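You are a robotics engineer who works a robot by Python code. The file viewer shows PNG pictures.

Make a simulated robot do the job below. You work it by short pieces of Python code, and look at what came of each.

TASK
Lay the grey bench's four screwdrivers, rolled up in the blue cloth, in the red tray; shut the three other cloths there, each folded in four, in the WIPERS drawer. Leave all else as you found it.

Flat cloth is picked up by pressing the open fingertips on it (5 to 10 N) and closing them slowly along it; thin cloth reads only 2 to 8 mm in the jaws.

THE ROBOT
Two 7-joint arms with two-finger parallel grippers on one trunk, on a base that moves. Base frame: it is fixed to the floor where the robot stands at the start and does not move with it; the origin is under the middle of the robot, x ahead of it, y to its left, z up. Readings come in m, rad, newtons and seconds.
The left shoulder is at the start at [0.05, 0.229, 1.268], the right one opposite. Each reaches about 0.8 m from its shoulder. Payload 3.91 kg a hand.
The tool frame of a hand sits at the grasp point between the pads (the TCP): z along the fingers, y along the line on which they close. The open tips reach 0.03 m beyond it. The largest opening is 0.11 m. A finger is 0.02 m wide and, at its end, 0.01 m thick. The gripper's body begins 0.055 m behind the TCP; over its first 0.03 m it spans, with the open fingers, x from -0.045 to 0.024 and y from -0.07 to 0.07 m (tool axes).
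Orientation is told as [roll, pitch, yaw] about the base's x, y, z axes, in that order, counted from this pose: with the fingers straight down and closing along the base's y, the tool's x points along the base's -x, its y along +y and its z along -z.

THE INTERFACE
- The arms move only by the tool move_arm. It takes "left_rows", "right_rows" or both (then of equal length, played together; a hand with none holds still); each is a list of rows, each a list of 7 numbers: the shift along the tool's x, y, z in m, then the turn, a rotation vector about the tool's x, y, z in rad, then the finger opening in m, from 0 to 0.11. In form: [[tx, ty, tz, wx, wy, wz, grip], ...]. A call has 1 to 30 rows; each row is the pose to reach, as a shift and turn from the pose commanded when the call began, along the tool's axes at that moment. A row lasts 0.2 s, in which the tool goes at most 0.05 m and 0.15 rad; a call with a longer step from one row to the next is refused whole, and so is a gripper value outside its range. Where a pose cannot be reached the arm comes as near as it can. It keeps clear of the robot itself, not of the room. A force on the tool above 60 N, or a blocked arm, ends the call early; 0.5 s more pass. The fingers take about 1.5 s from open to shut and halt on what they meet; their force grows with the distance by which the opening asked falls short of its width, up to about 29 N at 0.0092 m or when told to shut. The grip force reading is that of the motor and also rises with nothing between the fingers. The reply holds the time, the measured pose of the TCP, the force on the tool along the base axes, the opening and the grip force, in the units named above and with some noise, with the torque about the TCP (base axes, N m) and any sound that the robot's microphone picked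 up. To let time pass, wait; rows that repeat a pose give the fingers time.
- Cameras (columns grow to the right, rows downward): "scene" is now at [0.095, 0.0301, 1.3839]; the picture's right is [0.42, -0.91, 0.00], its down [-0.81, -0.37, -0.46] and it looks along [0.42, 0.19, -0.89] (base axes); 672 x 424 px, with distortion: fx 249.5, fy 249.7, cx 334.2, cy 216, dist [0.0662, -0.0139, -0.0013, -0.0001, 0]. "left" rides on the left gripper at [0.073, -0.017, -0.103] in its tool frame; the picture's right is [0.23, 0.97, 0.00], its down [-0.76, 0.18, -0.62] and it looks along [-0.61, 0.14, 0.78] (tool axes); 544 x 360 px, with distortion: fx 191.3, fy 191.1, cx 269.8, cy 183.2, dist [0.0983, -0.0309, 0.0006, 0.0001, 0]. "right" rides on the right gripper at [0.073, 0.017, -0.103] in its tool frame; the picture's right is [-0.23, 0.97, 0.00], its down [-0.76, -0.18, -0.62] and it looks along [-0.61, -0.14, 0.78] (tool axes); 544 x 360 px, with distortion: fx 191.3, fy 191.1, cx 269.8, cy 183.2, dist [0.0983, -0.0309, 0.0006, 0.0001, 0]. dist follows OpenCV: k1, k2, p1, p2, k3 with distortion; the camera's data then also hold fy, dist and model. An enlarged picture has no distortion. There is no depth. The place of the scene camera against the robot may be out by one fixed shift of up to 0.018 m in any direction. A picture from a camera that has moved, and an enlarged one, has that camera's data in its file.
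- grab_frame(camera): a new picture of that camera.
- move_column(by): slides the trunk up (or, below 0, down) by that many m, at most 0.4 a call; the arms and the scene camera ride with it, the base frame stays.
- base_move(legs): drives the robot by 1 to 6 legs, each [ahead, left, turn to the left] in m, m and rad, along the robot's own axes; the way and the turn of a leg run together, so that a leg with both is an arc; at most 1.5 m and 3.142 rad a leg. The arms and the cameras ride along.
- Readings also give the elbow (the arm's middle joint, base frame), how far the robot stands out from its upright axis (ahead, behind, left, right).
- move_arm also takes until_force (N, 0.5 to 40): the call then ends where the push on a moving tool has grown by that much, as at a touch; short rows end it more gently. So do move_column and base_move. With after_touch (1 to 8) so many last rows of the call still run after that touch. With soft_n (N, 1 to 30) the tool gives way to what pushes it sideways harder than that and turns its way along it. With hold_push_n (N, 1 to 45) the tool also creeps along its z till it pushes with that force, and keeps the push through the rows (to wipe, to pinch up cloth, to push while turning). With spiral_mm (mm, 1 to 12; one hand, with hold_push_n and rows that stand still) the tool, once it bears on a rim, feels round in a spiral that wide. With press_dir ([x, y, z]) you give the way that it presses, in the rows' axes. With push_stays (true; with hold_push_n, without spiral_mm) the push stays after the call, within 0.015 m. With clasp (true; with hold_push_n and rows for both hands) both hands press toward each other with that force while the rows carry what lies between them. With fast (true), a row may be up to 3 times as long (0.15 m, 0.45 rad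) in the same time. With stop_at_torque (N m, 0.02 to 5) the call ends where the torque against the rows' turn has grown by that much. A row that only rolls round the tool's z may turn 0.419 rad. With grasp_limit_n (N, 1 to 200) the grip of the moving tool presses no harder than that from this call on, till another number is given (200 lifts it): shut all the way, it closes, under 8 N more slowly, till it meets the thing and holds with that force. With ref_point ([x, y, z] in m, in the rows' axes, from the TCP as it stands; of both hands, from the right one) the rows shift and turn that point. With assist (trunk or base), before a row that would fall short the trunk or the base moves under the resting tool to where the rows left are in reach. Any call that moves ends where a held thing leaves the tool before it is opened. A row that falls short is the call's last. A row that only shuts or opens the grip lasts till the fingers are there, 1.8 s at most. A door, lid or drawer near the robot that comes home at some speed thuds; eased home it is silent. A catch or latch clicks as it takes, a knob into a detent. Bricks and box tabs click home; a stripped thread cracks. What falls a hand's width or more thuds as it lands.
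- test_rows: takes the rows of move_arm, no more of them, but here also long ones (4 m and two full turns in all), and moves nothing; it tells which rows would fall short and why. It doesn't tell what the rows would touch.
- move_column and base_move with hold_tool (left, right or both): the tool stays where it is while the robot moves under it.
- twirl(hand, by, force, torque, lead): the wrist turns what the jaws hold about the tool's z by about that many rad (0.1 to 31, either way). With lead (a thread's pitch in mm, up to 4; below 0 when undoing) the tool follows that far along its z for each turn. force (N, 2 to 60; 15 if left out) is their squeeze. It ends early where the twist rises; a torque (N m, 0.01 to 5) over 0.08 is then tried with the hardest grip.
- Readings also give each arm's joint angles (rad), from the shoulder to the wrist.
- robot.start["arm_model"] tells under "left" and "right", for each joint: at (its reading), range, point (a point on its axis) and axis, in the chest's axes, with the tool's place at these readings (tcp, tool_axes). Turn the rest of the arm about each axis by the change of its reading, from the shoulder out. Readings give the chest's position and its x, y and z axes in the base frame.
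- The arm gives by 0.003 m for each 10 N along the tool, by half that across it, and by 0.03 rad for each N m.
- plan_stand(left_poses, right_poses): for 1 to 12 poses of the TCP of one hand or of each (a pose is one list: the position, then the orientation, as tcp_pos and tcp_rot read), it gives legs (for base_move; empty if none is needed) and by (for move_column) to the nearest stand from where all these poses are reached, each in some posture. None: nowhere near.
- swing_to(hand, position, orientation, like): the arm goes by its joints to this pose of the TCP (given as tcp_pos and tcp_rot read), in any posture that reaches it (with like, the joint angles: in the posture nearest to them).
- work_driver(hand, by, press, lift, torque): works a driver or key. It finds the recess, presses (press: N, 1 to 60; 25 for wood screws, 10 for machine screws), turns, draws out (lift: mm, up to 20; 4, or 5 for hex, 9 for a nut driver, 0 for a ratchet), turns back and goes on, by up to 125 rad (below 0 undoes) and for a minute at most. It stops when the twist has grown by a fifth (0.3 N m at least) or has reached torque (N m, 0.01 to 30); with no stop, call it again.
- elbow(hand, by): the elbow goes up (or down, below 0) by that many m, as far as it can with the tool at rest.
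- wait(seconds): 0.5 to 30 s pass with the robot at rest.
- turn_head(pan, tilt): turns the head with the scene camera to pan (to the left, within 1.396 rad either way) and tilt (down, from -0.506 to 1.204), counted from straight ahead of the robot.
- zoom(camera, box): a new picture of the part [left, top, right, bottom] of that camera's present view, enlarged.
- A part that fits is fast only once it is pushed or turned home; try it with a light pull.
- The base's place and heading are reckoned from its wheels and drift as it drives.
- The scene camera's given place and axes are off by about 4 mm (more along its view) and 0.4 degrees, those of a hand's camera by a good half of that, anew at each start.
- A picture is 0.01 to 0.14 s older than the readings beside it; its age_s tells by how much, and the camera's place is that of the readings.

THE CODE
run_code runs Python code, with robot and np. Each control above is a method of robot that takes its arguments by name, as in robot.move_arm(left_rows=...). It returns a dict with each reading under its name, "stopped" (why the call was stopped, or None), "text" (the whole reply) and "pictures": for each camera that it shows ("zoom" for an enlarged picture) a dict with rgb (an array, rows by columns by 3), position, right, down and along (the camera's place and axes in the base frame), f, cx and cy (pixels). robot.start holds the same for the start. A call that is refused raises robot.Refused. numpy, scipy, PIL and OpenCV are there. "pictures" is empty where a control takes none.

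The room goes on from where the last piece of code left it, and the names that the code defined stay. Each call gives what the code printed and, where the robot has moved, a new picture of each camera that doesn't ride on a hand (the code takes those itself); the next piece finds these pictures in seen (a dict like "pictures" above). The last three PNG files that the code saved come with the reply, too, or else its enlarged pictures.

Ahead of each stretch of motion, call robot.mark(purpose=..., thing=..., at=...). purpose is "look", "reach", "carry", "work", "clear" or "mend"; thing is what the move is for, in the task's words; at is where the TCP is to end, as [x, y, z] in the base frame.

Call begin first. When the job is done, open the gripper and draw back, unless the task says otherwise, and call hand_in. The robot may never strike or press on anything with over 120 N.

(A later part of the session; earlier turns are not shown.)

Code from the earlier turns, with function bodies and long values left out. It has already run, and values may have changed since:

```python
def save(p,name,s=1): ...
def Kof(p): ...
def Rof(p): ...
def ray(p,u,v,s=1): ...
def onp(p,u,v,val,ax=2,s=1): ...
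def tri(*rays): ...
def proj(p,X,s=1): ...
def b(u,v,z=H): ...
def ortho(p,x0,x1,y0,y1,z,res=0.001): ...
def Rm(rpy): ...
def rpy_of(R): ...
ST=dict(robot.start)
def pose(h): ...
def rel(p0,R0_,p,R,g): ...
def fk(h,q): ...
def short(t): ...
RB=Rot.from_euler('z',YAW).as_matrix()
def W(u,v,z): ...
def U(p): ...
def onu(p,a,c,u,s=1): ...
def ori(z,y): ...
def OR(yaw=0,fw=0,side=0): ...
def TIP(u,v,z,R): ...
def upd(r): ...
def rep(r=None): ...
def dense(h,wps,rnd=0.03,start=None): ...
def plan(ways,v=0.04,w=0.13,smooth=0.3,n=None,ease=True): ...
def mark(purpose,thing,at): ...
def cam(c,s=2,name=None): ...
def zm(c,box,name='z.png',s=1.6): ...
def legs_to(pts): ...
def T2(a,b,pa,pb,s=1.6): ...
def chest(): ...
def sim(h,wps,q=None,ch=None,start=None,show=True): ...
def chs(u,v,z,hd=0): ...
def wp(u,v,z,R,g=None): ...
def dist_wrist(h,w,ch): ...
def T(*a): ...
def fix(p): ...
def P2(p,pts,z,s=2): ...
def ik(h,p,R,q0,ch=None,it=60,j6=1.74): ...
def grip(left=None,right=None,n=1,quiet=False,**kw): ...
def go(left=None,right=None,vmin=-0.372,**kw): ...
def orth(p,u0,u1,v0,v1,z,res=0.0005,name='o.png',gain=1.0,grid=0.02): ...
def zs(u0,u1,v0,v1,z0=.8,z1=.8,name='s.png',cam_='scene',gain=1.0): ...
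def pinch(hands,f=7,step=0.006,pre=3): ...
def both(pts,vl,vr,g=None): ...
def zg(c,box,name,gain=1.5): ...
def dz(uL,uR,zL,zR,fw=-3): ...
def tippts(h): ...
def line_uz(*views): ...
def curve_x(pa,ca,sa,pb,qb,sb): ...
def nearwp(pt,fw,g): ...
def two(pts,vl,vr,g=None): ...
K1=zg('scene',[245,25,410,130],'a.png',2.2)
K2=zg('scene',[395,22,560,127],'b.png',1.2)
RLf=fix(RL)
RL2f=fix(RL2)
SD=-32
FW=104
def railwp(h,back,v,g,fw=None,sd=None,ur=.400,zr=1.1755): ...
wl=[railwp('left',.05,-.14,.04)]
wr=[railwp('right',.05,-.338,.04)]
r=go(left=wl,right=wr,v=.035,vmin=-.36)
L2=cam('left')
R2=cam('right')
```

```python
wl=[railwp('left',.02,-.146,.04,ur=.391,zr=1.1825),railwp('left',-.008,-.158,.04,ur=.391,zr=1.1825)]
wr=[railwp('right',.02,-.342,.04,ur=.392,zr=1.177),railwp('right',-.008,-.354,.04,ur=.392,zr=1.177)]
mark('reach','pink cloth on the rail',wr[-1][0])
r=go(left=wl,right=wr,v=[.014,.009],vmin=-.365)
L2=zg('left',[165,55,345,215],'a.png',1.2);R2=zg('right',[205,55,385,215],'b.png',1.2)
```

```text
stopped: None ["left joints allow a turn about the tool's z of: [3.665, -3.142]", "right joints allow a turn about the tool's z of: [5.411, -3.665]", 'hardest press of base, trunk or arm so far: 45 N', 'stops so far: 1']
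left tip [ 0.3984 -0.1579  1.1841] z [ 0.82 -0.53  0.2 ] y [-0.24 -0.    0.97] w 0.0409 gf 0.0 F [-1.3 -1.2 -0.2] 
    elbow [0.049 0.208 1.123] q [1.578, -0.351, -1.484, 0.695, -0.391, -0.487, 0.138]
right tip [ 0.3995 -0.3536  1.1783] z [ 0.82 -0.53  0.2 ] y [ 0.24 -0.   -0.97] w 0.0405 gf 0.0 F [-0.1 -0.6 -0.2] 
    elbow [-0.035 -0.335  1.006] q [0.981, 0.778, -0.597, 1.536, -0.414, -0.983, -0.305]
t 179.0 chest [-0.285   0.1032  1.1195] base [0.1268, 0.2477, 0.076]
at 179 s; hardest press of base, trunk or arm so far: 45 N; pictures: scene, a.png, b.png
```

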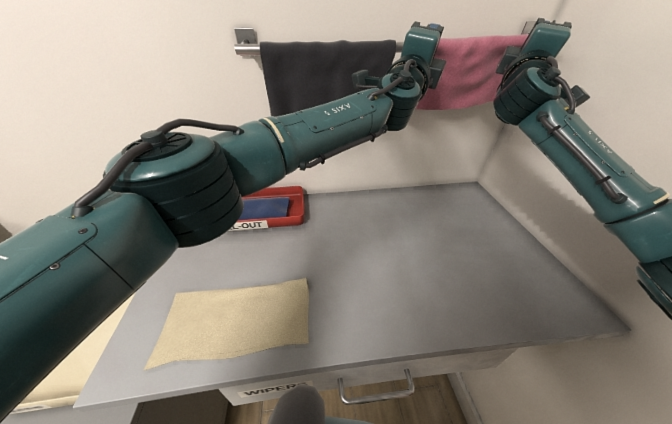

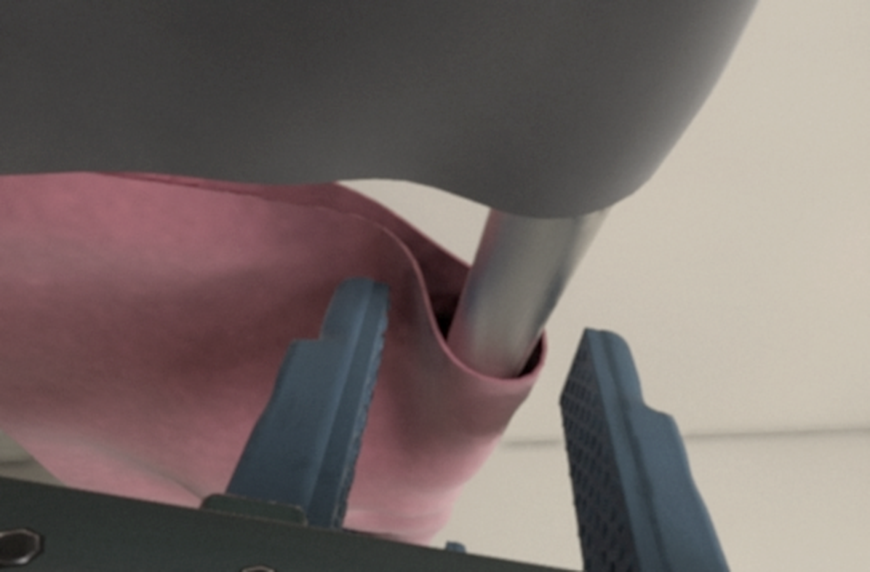

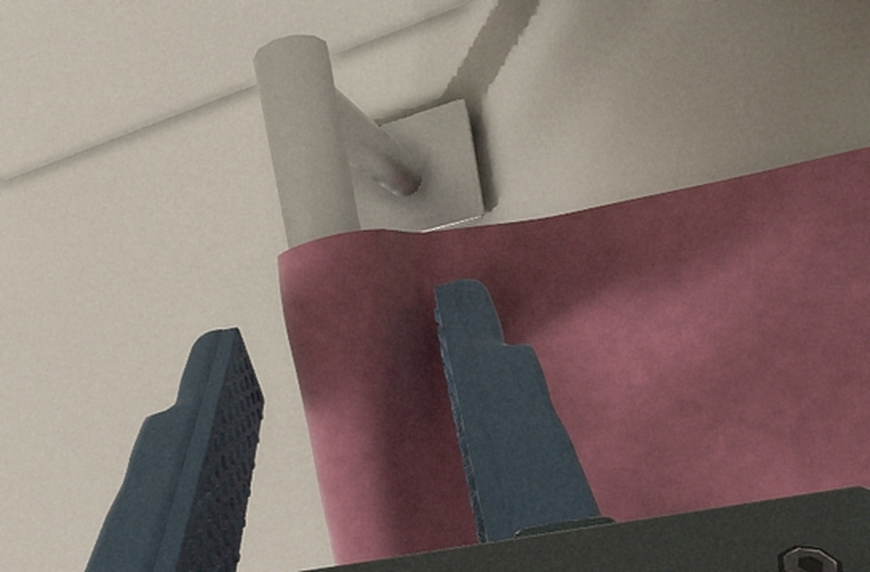

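```python
zl=onu(L2,500,335,.391,1.6);zr_=onu(R2,322,230,.392,1.6);print(zl,zr_,onu(L2,546,220,.391,1.6),onu(R2,291,50,.392,1.6))
zL=float(np.clip(zl[2]+.0015,1.180,1.187));zR=float(np.clip(zr_[2]+.0005,1.174,1.181));print(zL,zR)
mark('work','pinch the pink cloth off the rail',railwp('right',.02,-.354,0)[0])
wl=[railwp('left',-.008,-.158,.026,ur=.391,zr=zL)];wr=[railwp('right',-.008,-.354,.026,ur=.392,zr=zR)]
r=go(left=wl,right=wr,quiet=True)
r=grip(0,0,grasp_limit_n=9)
L2=zg('left',[185,75,325,195],'a.png',1.2);R2=zg('right',[205,75,345,195],'b.png',1.2)
```

```text
[ 0.391  -0.1393  1.1823] [ 0.392  -0.3755  1.1766] [ 0.391  -0.1051  1.1816] [ 0.392  -0.4099  1.1759]
1.1838420364158613 1.1771232050274576
stopped: None ['left_mean force: [-1.56, -1.01, -0.56]', 'right_mean force: [-0.7, -0.45, -0.27]', "left joints allow a turn about the tool's z of: [3.665, -3.142]", "right joints allow a turn about the tool's z of: [5.585, -3.665]", 'hardest press of base, trunk or arm so far: 45 N', 'stops so far: 1']
left tip [ 0.3996 -0.1585  1.1845] z [ 0.82 -0.53  0.21] y [-0.24  0.    0.97] w 0.0187 gf 7.7 F [-2.6 -0.5 -0.2] 
    elbow [0.048 0.206 1.123] q [1.576, -0.356, -1.48, 0.682, -0.405, -0.48, 0.148]
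right tip [ 0.4002 -0.3546  1.1786] z [ 0.83 -0.53  0.2 ] y [ 0.24  0.   -0.97] w 0.0182 gf 7.7 F [-1.8  0.  -1.7] 
    elbow [-0.036 -0.336  1.006] q [0.979, 0.782, -0.593, 1.534, -0.41, -0.972, -0.302]
t 182.0 chest [-0.2847  0.1029  1.1195] base [0.1268, 0.2477, 0.076]
at 182 s; hardest press of base, trunk or arm so far: 45 N; pictures: scene, a.png, b.png
```

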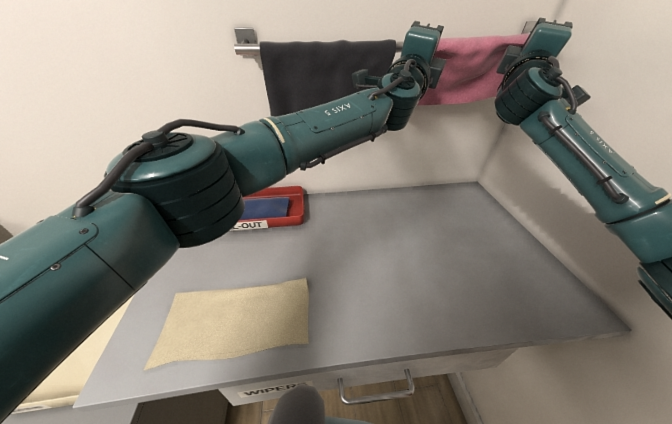

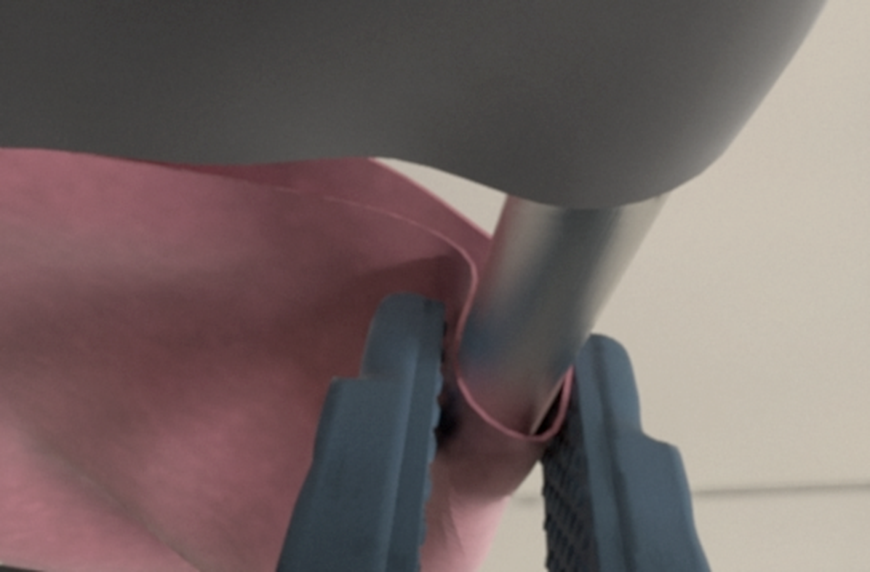

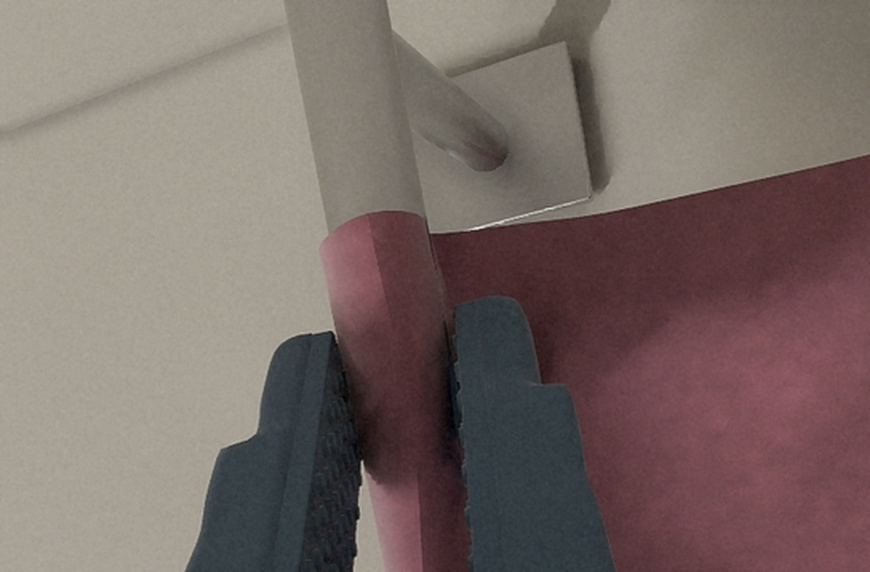

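```python
wl=[railwp('left',.017,-.158,0,ur=.391,zr=zL)];wr=[railwp('right',.017,-.354,0,ur=.392,zr=zR)]
r=go(left=wl,right=wr,v=.0017,hold=2)
L2=zg('left',[185,75,325,195],'a.png',1.2);R2=zg('right',[205,75,345,195],'b.png',1.2)
```

```text
stopped: None ['left_mean force: [-0.83, -1.3, -0.44]', 'right_mean force: [0.01, -0.62, -0.11]', "left joints allow a turn about the tool's z of: [3.665, -3.491]", "right joints allow a turn about the tool's z of: [4.538, -3.316]", 'hardest press of base, trunk or arm so far: 45 N', 'stops so far: 1']
left tip [ 0.3744 -0.158   1.1804] z [ 0.82 -0.53  0.2 ] y [-0.24 -0.    0.97] w 0.0088 gf 12.0 F [-0.9 -1.4 -0.6] 
    elbow [0.056 0.225 1.119] q [1.564, -0.29, -1.491, 0.878, -0.335, -0.606, 0.065]
right tip [ 0.3755 -0.3538  1.1736] z [ 0.82 -0.53  0.21] y [ 0.25 -0.   -0.97] w 0.007 gf 13.2 F [-0.1 -0.6 -0.2] 
    elbow [-0.053 -0.348  1.   ] q [0.909, 0.836, -0.567, 1.649, -0.405, -1.026, -0.29]
t 186.5 chest [-0.285   0.1031  1.1195] base [0.1268, 0.2477, 0.076]
at 187 s; hardest press of base, trunk or arm so far: 45 N; pictures: scene, a.png, b.png
```

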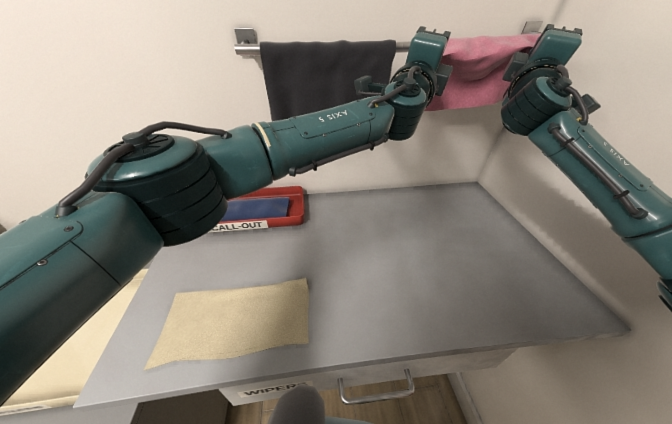

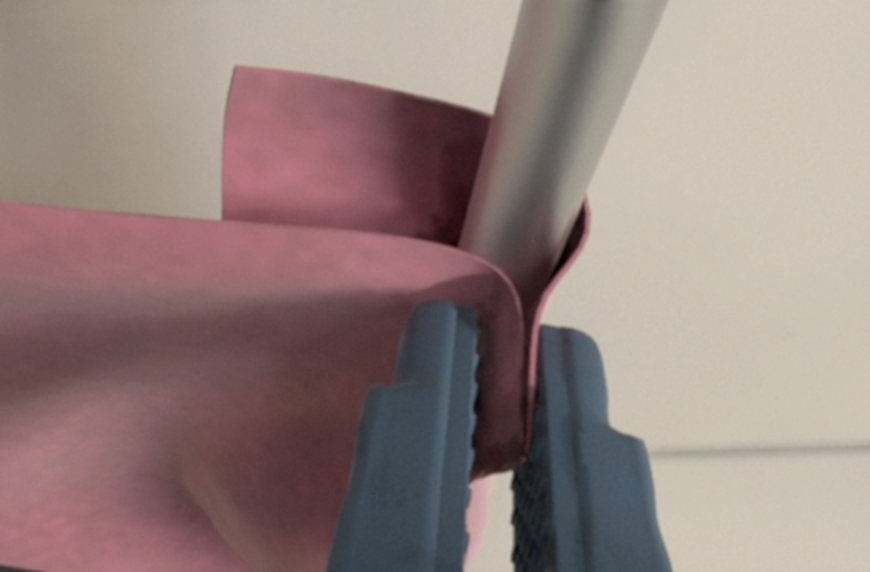

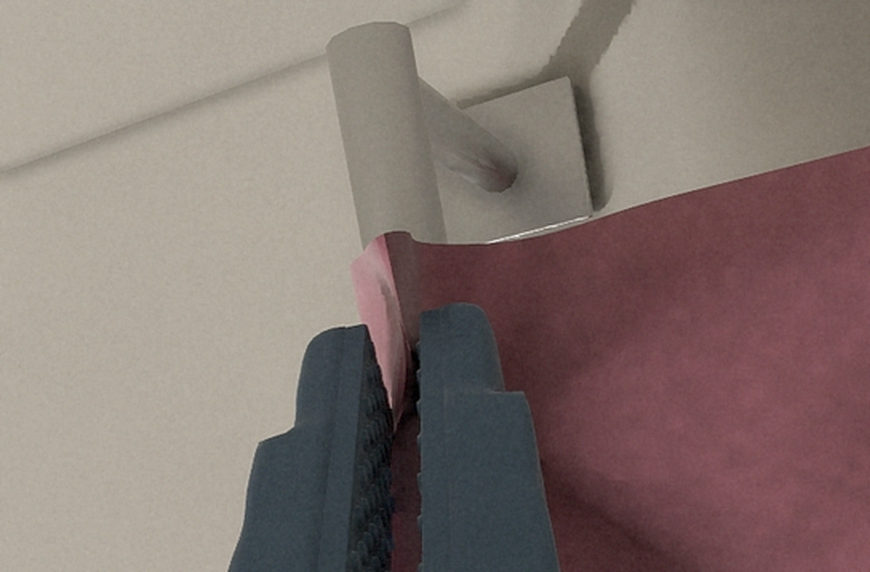

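```python
r=grip(0,0,grasp_limit_n=200,quiet=True);print(ST['left_grip_width'],ST['right_grip_width'],ST['left_grip_force'],ST['right_grip_force'])
def pk(u,dv,z,fw,g=None,sd=None,vl=-.158,vr=-.354):
    sd=SD if sd is None else sd
    return wp(u,vl+dv,z+.004,OR(-90,fw,sd),g),wp(u,vr+dv,z,OR(90,fw,sd),g)
def pair(ps): return dict(left=[p[0] for p in ps],right=[p[1] for p in ps])
b_=pair([pk(.362,.008,1.225,95)])
sim('left',b_['left']);sim('right',b_['right'])
mark('carry','pink cloth off the rail',b_['right'][-1][0]-RB@[.135,0,0])
r=go(**b_,v=.012)
L2=cam('left');R2=cam('right')
```

```text
0.0088 0.007 12.1 13.6
left err 0.0000 (max 0.0000) elbow [0.057 0.239 1.168] minv 0.228 q [ 1.73 -0.24 -1.46  0.97  0.15 -0.66 -0.19]
right err 0.0000 (max 0.0000) elbow [-0.038 -0.352  1.037] minv -0.352 q [ 1.09  0.85 -0.58  1.7  -0.1  -1.19 -0.6 ]
stopped: None ["left joints allow a turn about the tool's z of: [1.92, -3.84]", "right joints allow a turn about the tool's z of: [5.236, -2.967]", 'hardest press of base, trunk or arm so far: 45 N', 'stops so far: 1']
left tip [ 0.3615 -0.1499  1.2295] z [ 0.85 -0.53  0.08] y [-0.09 -0.    1.  ] w 0.0088 gf 12.2 F [-0.8 -1.4 -0.6] 
    elbow [0.057 0.238 1.166] q [1.723, -0.244, -1.449, 0.97, 0.145, -0.668, -0.201]
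right tip [ 0.3613 -0.3457  1.2256] z [ 0.85 -0.52  0.07] y [ 0.09  0.   -1.  ] w 0.007 gf 13.4 F [ 0.  -0.7 -0.2] 
    elbow [-0.04  -0.355  1.04 ] q [1.108, 0.867, -0.599, 1.702, -0.08, -1.194, -0.592]
t 189.5 chest [-0.285   0.103   1.1185] base [0.1268, 0.2477, 0.076]
at 190 s; hardest press of base, trunk or arm so far: 45 N; pictures: scene, left.png, right.png
```

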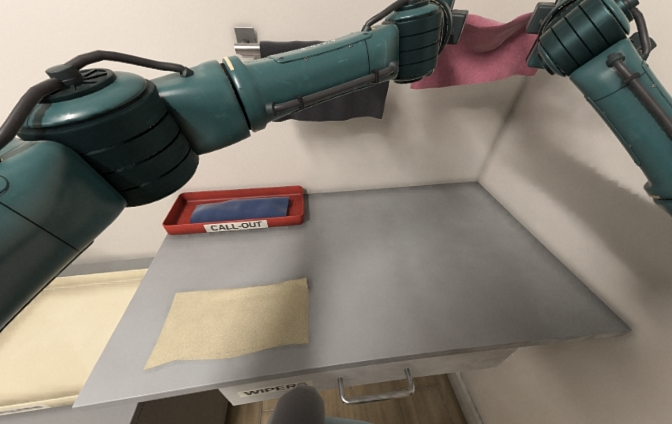

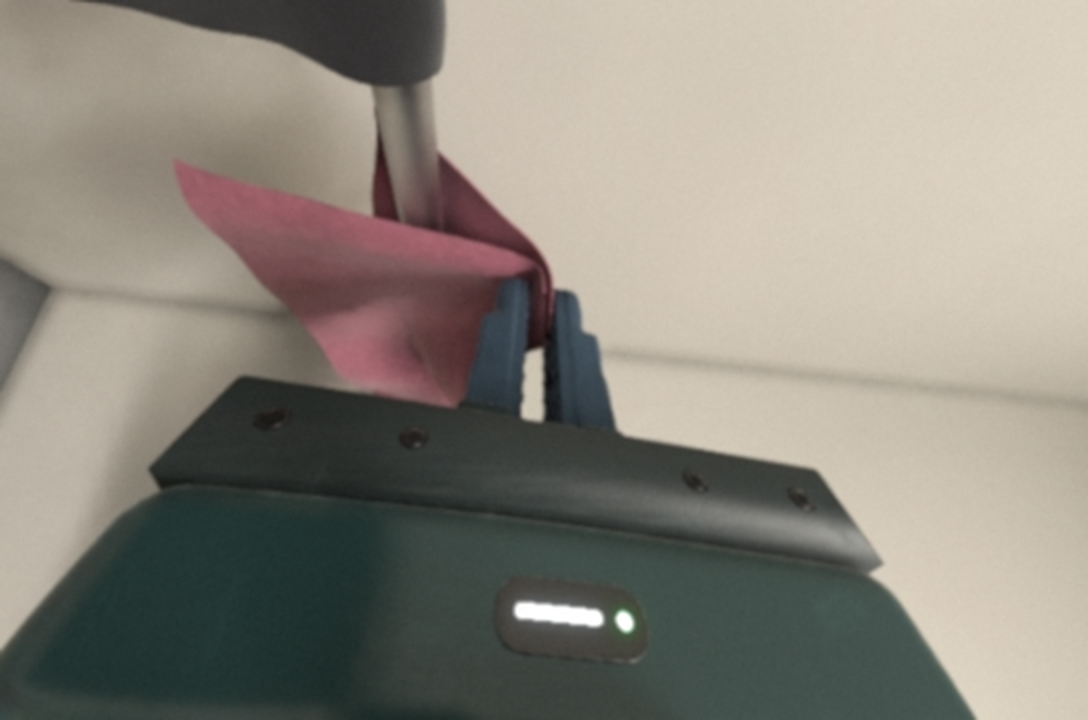

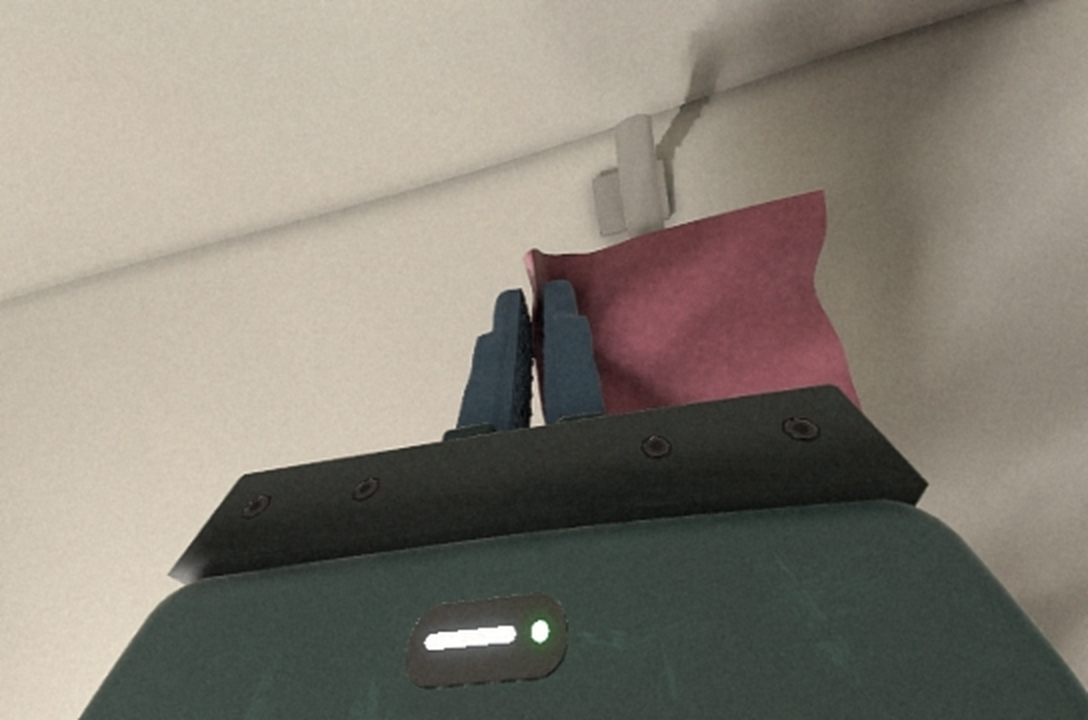

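```python
r=upd(robot.base_move(legs=legs_to([(-0.42,0.108,0)])));rep(r)
L2=cam('left');R2=cam('right')
```

```text
stopped: None ['hardest press of base, trunk or arm so far: 45 N', 'stops so far: 1']
left tip [ 0.2316 -0.1454  1.2292] z [ 0.85 -0.52  0.08] y [-0.09 -0.    1.  ] w 0.0088 gf 12.5 F [-0.8 -1.  -0.6] 
    elbow [-0.075  0.242  1.165] q [1.723, -0.244, -1.449, 0.97, 0.143, -0.668, -0.199]
right tip [ 0.2315 -0.3413  1.2247] z [ 0.85 -0.52  0.07] y [ 0.09  0.   -1.  ] w 0.007 gf 13.5 F [-0.2 -0.6 -0.3] 
    elbow [-0.17  -0.352  1.039] q [1.107, 0.867, -0.599, 1.702, -0.082, -1.192, -0.59]
t 191.8 chest [-0.4166  0.1049  1.1185] base [-0.0052, 0.2384, 0.083]
at 192 s; hardest press of base, trunk or arm so far: 45 N; pictures: scene, left.png, right.png
```

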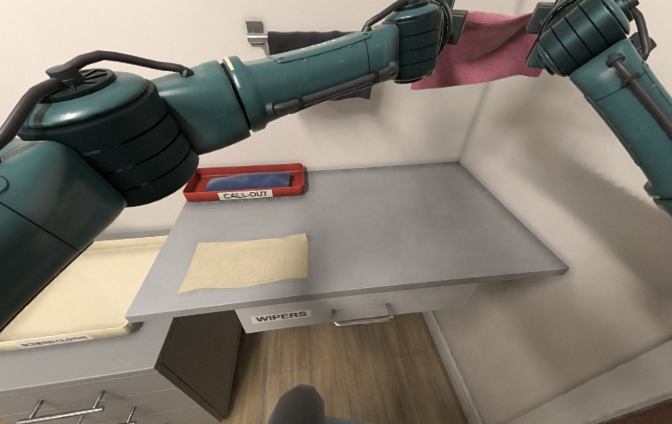

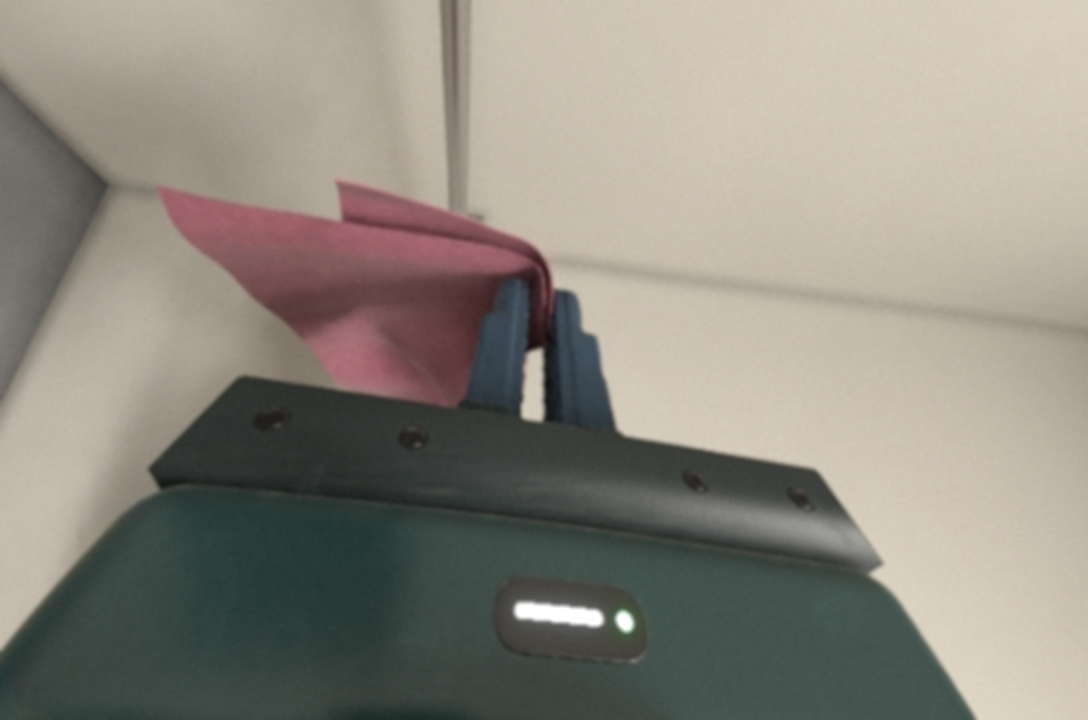

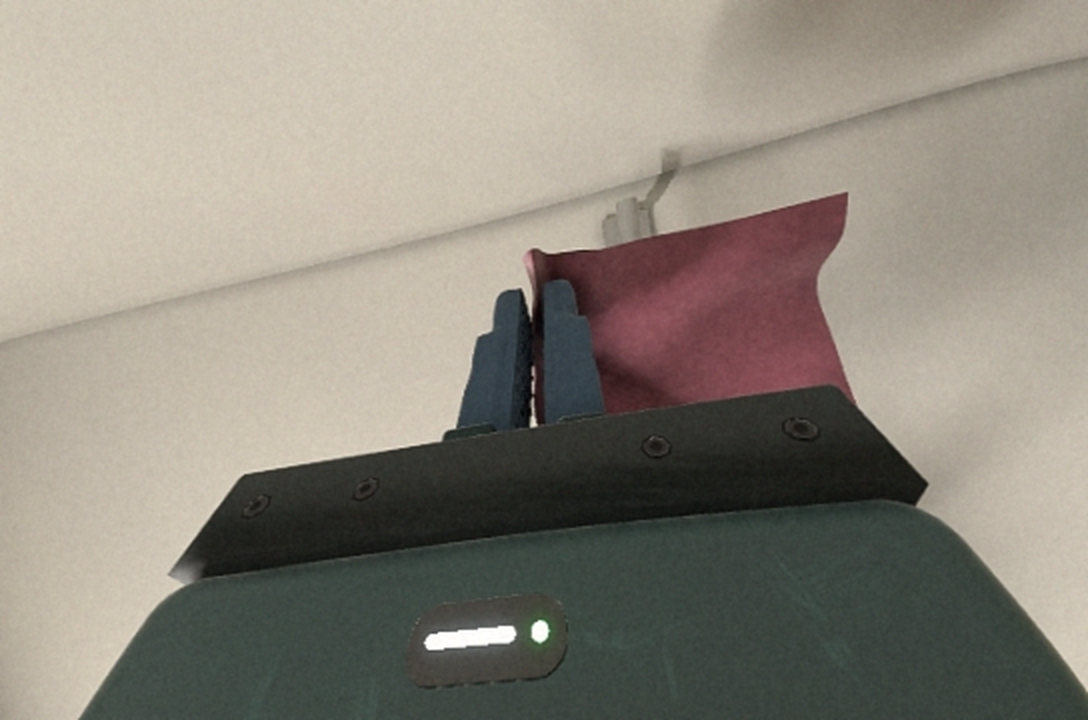

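```python
def onv(p,a,c,v,s=1):
    o,w=ray(p,a,c,s);o2=U(o);w2=RB.T@w;return o2+w2*(v-o2[1])/w2[1]
Z2=zg('left',[70,70,300,210],'a.png',1.4);Z1=zg('right',[245,75,445,215],'b.png',1.6)
K2=zg('scene',[400,0,560,100],'c.png',1.3)
for v in(-.115,-.125): print(v,[onv(L2,*q,v,2) for q in[(160,186),(337,181),(530,255),(545,345)]])
```

```text
-0.115 [array([ 0.2346, -0.115 ,  1.1231]), array([ 0.2465, -0.115 ,  1.1624]), array([ 0.2316, -0.115 ,  1.2203]), array([ 0.2015, -0.115 ,  1.2259])]
-0.125 [array([ 0.2422, -0.125 ,  1.115 ]), array([ 0.2552, -0.125 ,  1.1581]), array([ 0.2388, -0.125 ,  1.2217]), array([ 0.2058, -0.125 ,  1.2279])]
at 193 s; hardest press of base, trunk or arm so far: 45 N; pictures: a.png, b.png, c.png
```

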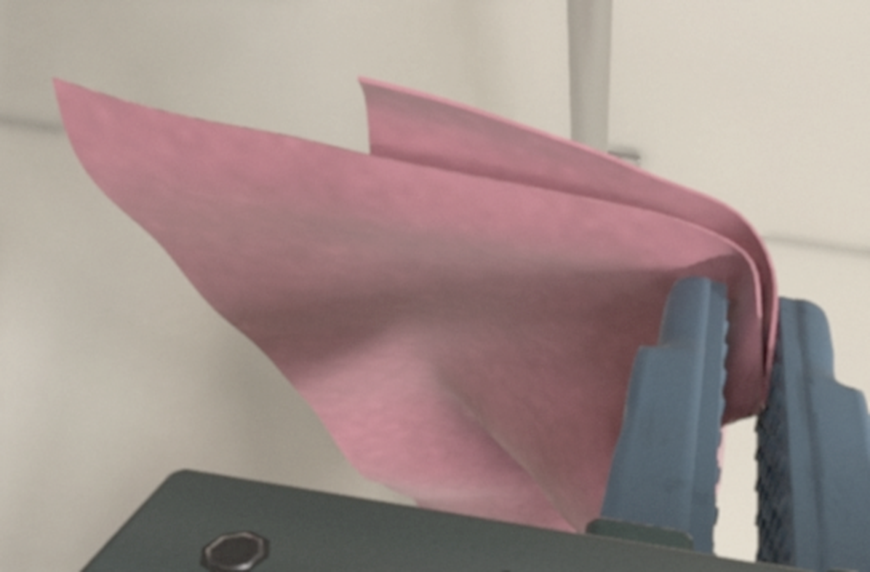

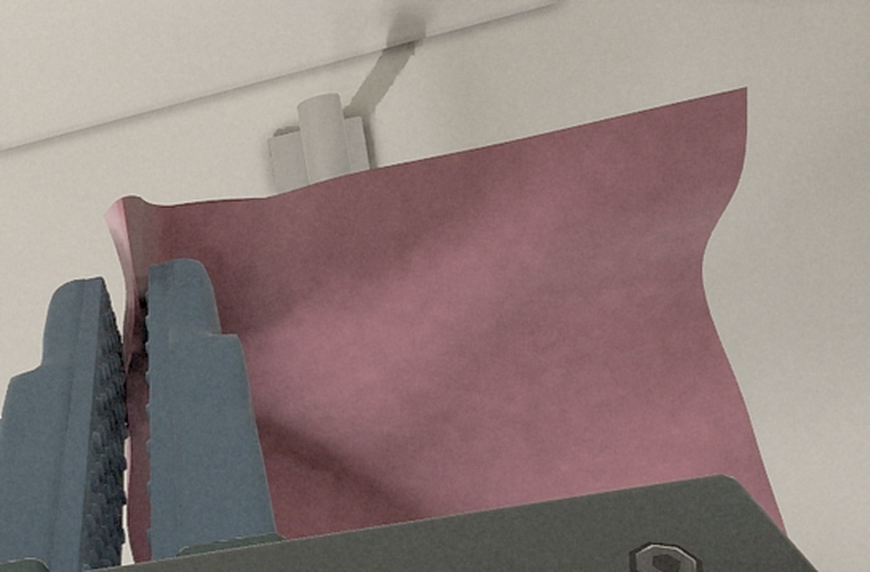

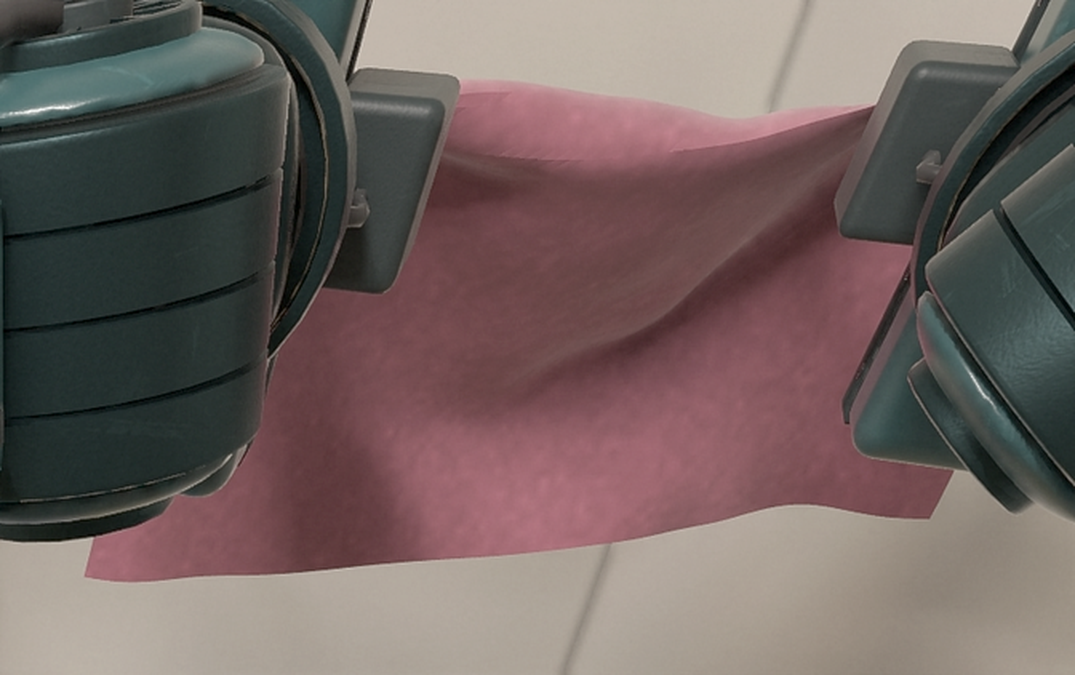

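```python
b_=pair([pk(.20,.09,1.13,70),pk(.13,.20,1.0,30),pk(.10,.225,.935,4)])
sim('left',b_['left']);sim('right',b_['right'])
mark('carry','pink cloth to the bench',b_['right'][-1][0])
r=go(**b_,v=.03,w=.1)
L2=cam('left');R2=cam('right')
A=zs(0.02,.2,-.17,.12,.8,.95,gain=1.2)
```

```text
left err 0.0000 (max 0.0000) elbow [-0.059  0.333  1.15 ] minv 0.255 q [ 1.66  0.06 -1.43  1.4   0.6  -0.88 -0.29]
left err 0.0000 (max 0.0000) elbow [-0.073  0.433  1.11 ] minv 0.255 q [ 1.53  0.38 -1.37  1.65  1.27 -1.06 -0.42]
left err 0.0000 (max 0.0000) elbow [-0.076  0.432  1.08 ] minv 0.255 q [ 1.42  0.38 -1.34  1.47  1.64 -1.22 -0.56]
right err 0.0000 (max 0.0000) elbow [-0.15  -0.33   1.031] minv -0.351 q [ 1.12  0.77 -0.71  1.86  0.1  -1.65 -0.78]
right err 0.0000 (max 0.0000) elbow [-0.117 -0.293  1.199] minv -0.351 q [ 1.91  0.64 -1.87  1.79  1.14 -1.74 -0.33]
right err 0.0000 (max 0.0001) elbow [-0.089 -0.244  1.196] minv -0.351 q [ 1.87  0.46 -2.    1.54  1.51 -1.74 -0.55]
stopped: None ["left joints allow a turn about the tool's z of: [2.443, -3.491]", "right joints allow a turn about the tool's z of: [3.491, -2.443]", 'hardest press of base, trunk or arm so far: 45 N', 'stops so far: 1']
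left tip [0.0986 0.0661 0.9397] z [ 0.06 -0.53 -0.84] y [ 1.   -0.    0.07] w 0.0077 gf 9.9 F [ 0.1 -1.3 -0.1] 
    elbow [-0.077  0.432  1.078] q [1.421, 0.379, -1.33, 1.473, 1.641, -1.218, -0.557]
right tip [ 0.0993 -0.1291  0.9356] z [ 0.06 -0.53 -0.85] y [-1.    0.   -0.07] w 0.002 gf 29.0 F [ 0.2  0.1 -0.3] 
    elbow [-0.086 -0.258  1.143] q [1.672, 0.515, -1.702, 1.539, 1.307, -1.932, -0.578]
t 197.2 chest [-0.417   0.1047  1.1175] base [-0.0057, 0.2384, 0.083]
at 198 s; hardest press of base, trunk or arm so far: 45 N; pictures: scene, left.png, right.png, s.png
```

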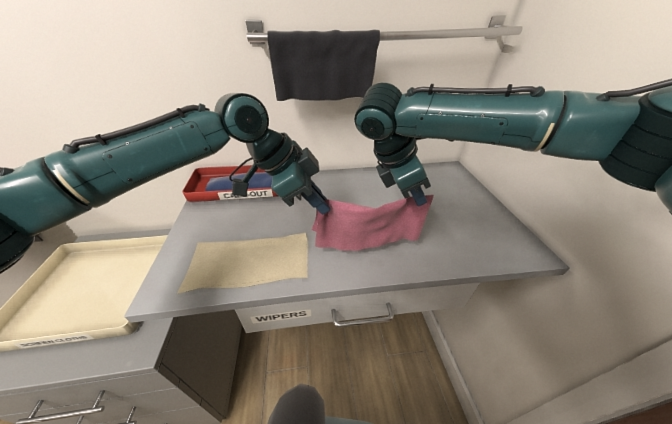

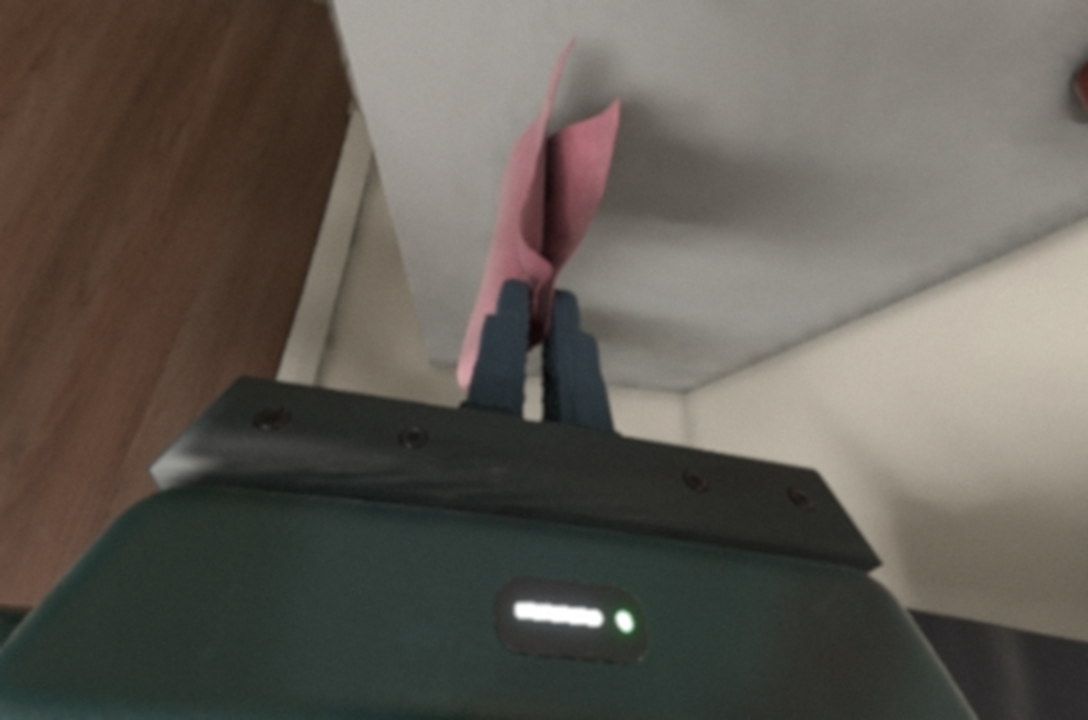

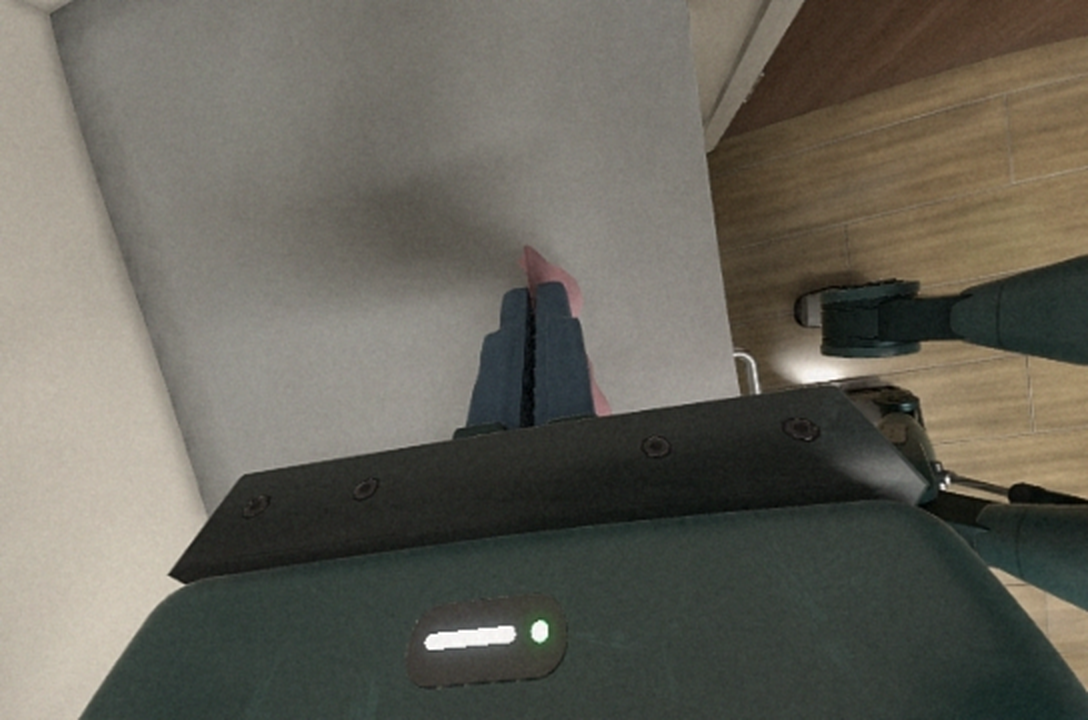

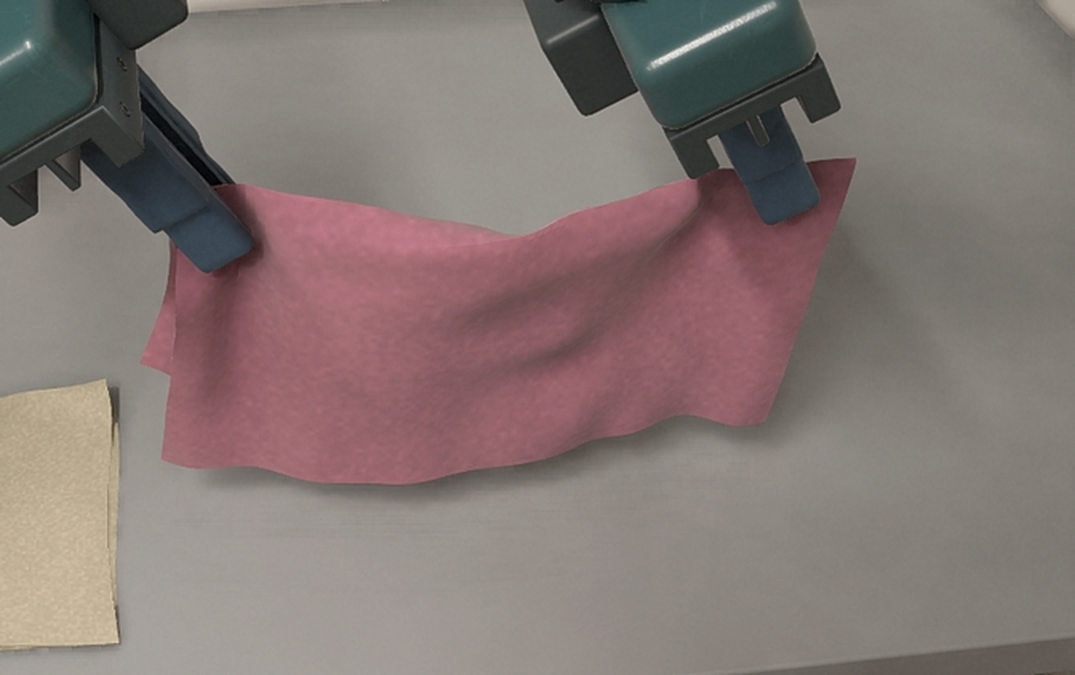

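```python
print('A left',T((L2,574,38,2),(A,162,459,1.6)),'B left',T((L2,620,99,2),(A,140,362,1.6)))
print('ridge R end',T((R2,527,245,2),(A,855,158,1.6)))
print('ridge/bottom on u=.1',[onu(A,*q,.1,1.6) for q in[(240,184),(520,235),(700,178),(400,484),(685,415),(765,423)]])
Z1=zg('right',[235,105,325,215],'a.png',1.5)
```

```text
A left (array([0.1006, 0.0923, 0.8271]), [0.0033, 0.0033]) B left (array([0.118 , 0.0983, 0.8635]), [0.003, 0.003])
ridge R end (array([ 0.0979, -0.1501,  0.9506]), [0.0012, 0.0012])
ridge/bottom on u=.1 [array([0.1   , 0.0619, 0.9561]), array([ 0.1   , -0.0365,  0.9248]), array([ 0.1   , -0.098 ,  0.9446]), array([ 0.1   , -0.001 ,  0.7968]), array([ 0.1   , -0.1156,  0.8236]), array([ 0.1   , -0.1509,  0.8146])]
at 198 s; hardest press of base, trunk or arm so far: 45 N; pictures: a.png
```

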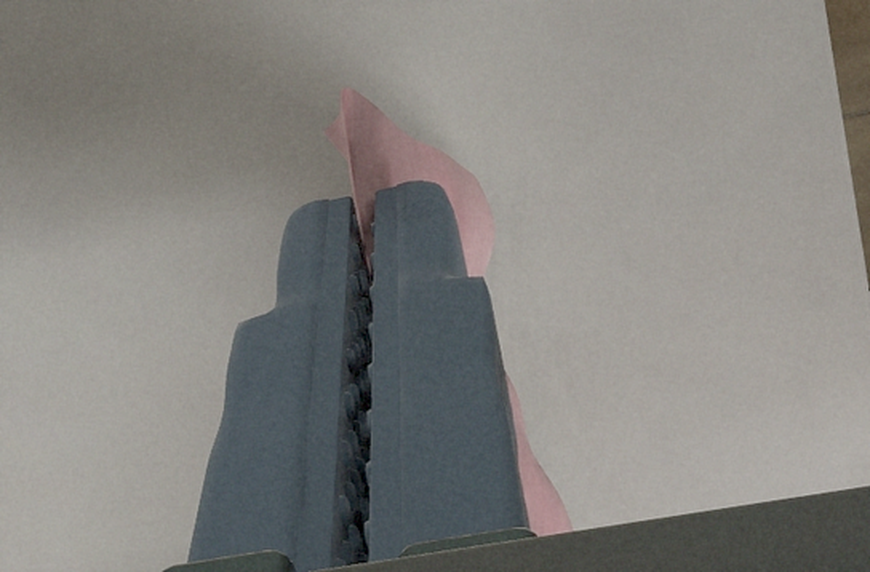

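```python
rep()
cam('scene'); cam('left'); cam('right')
```

```text
left tip [0.0986 0.0661 0.9397] z [ 0.06 -0.53 -0.84] y [ 1.   -0.    0.07] w 0.0077 gf 9.9 F [ 0.1 -1.3 -0.1] 
    elbow [-0.077  0.432  1.078] q [1.421, 0.379, -1.33, 1.473, 1.641, -1.218, -0.557]
right tip [ 0.0993 -0.1291  0.9356] z [ 0.06 -0.53 -0.85] y [-1.    0.   -0.07] w 0.002 gf 29.0 F [ 0.2  0.1 -0.3] 
    elbow [-0.086 -0.258  1.143] q [1.672, 0.515, -1.702, 1.539, 1.307, -1.932, -0.578]
t 197.2 chest [-0.417   0.1047  1.1175] base [-0.0057, 0.2384, 0.083]
at 198 s; hardest press of base, trunk or arm so far: 45 N; pictures: scene.png, left.png, right.png
```

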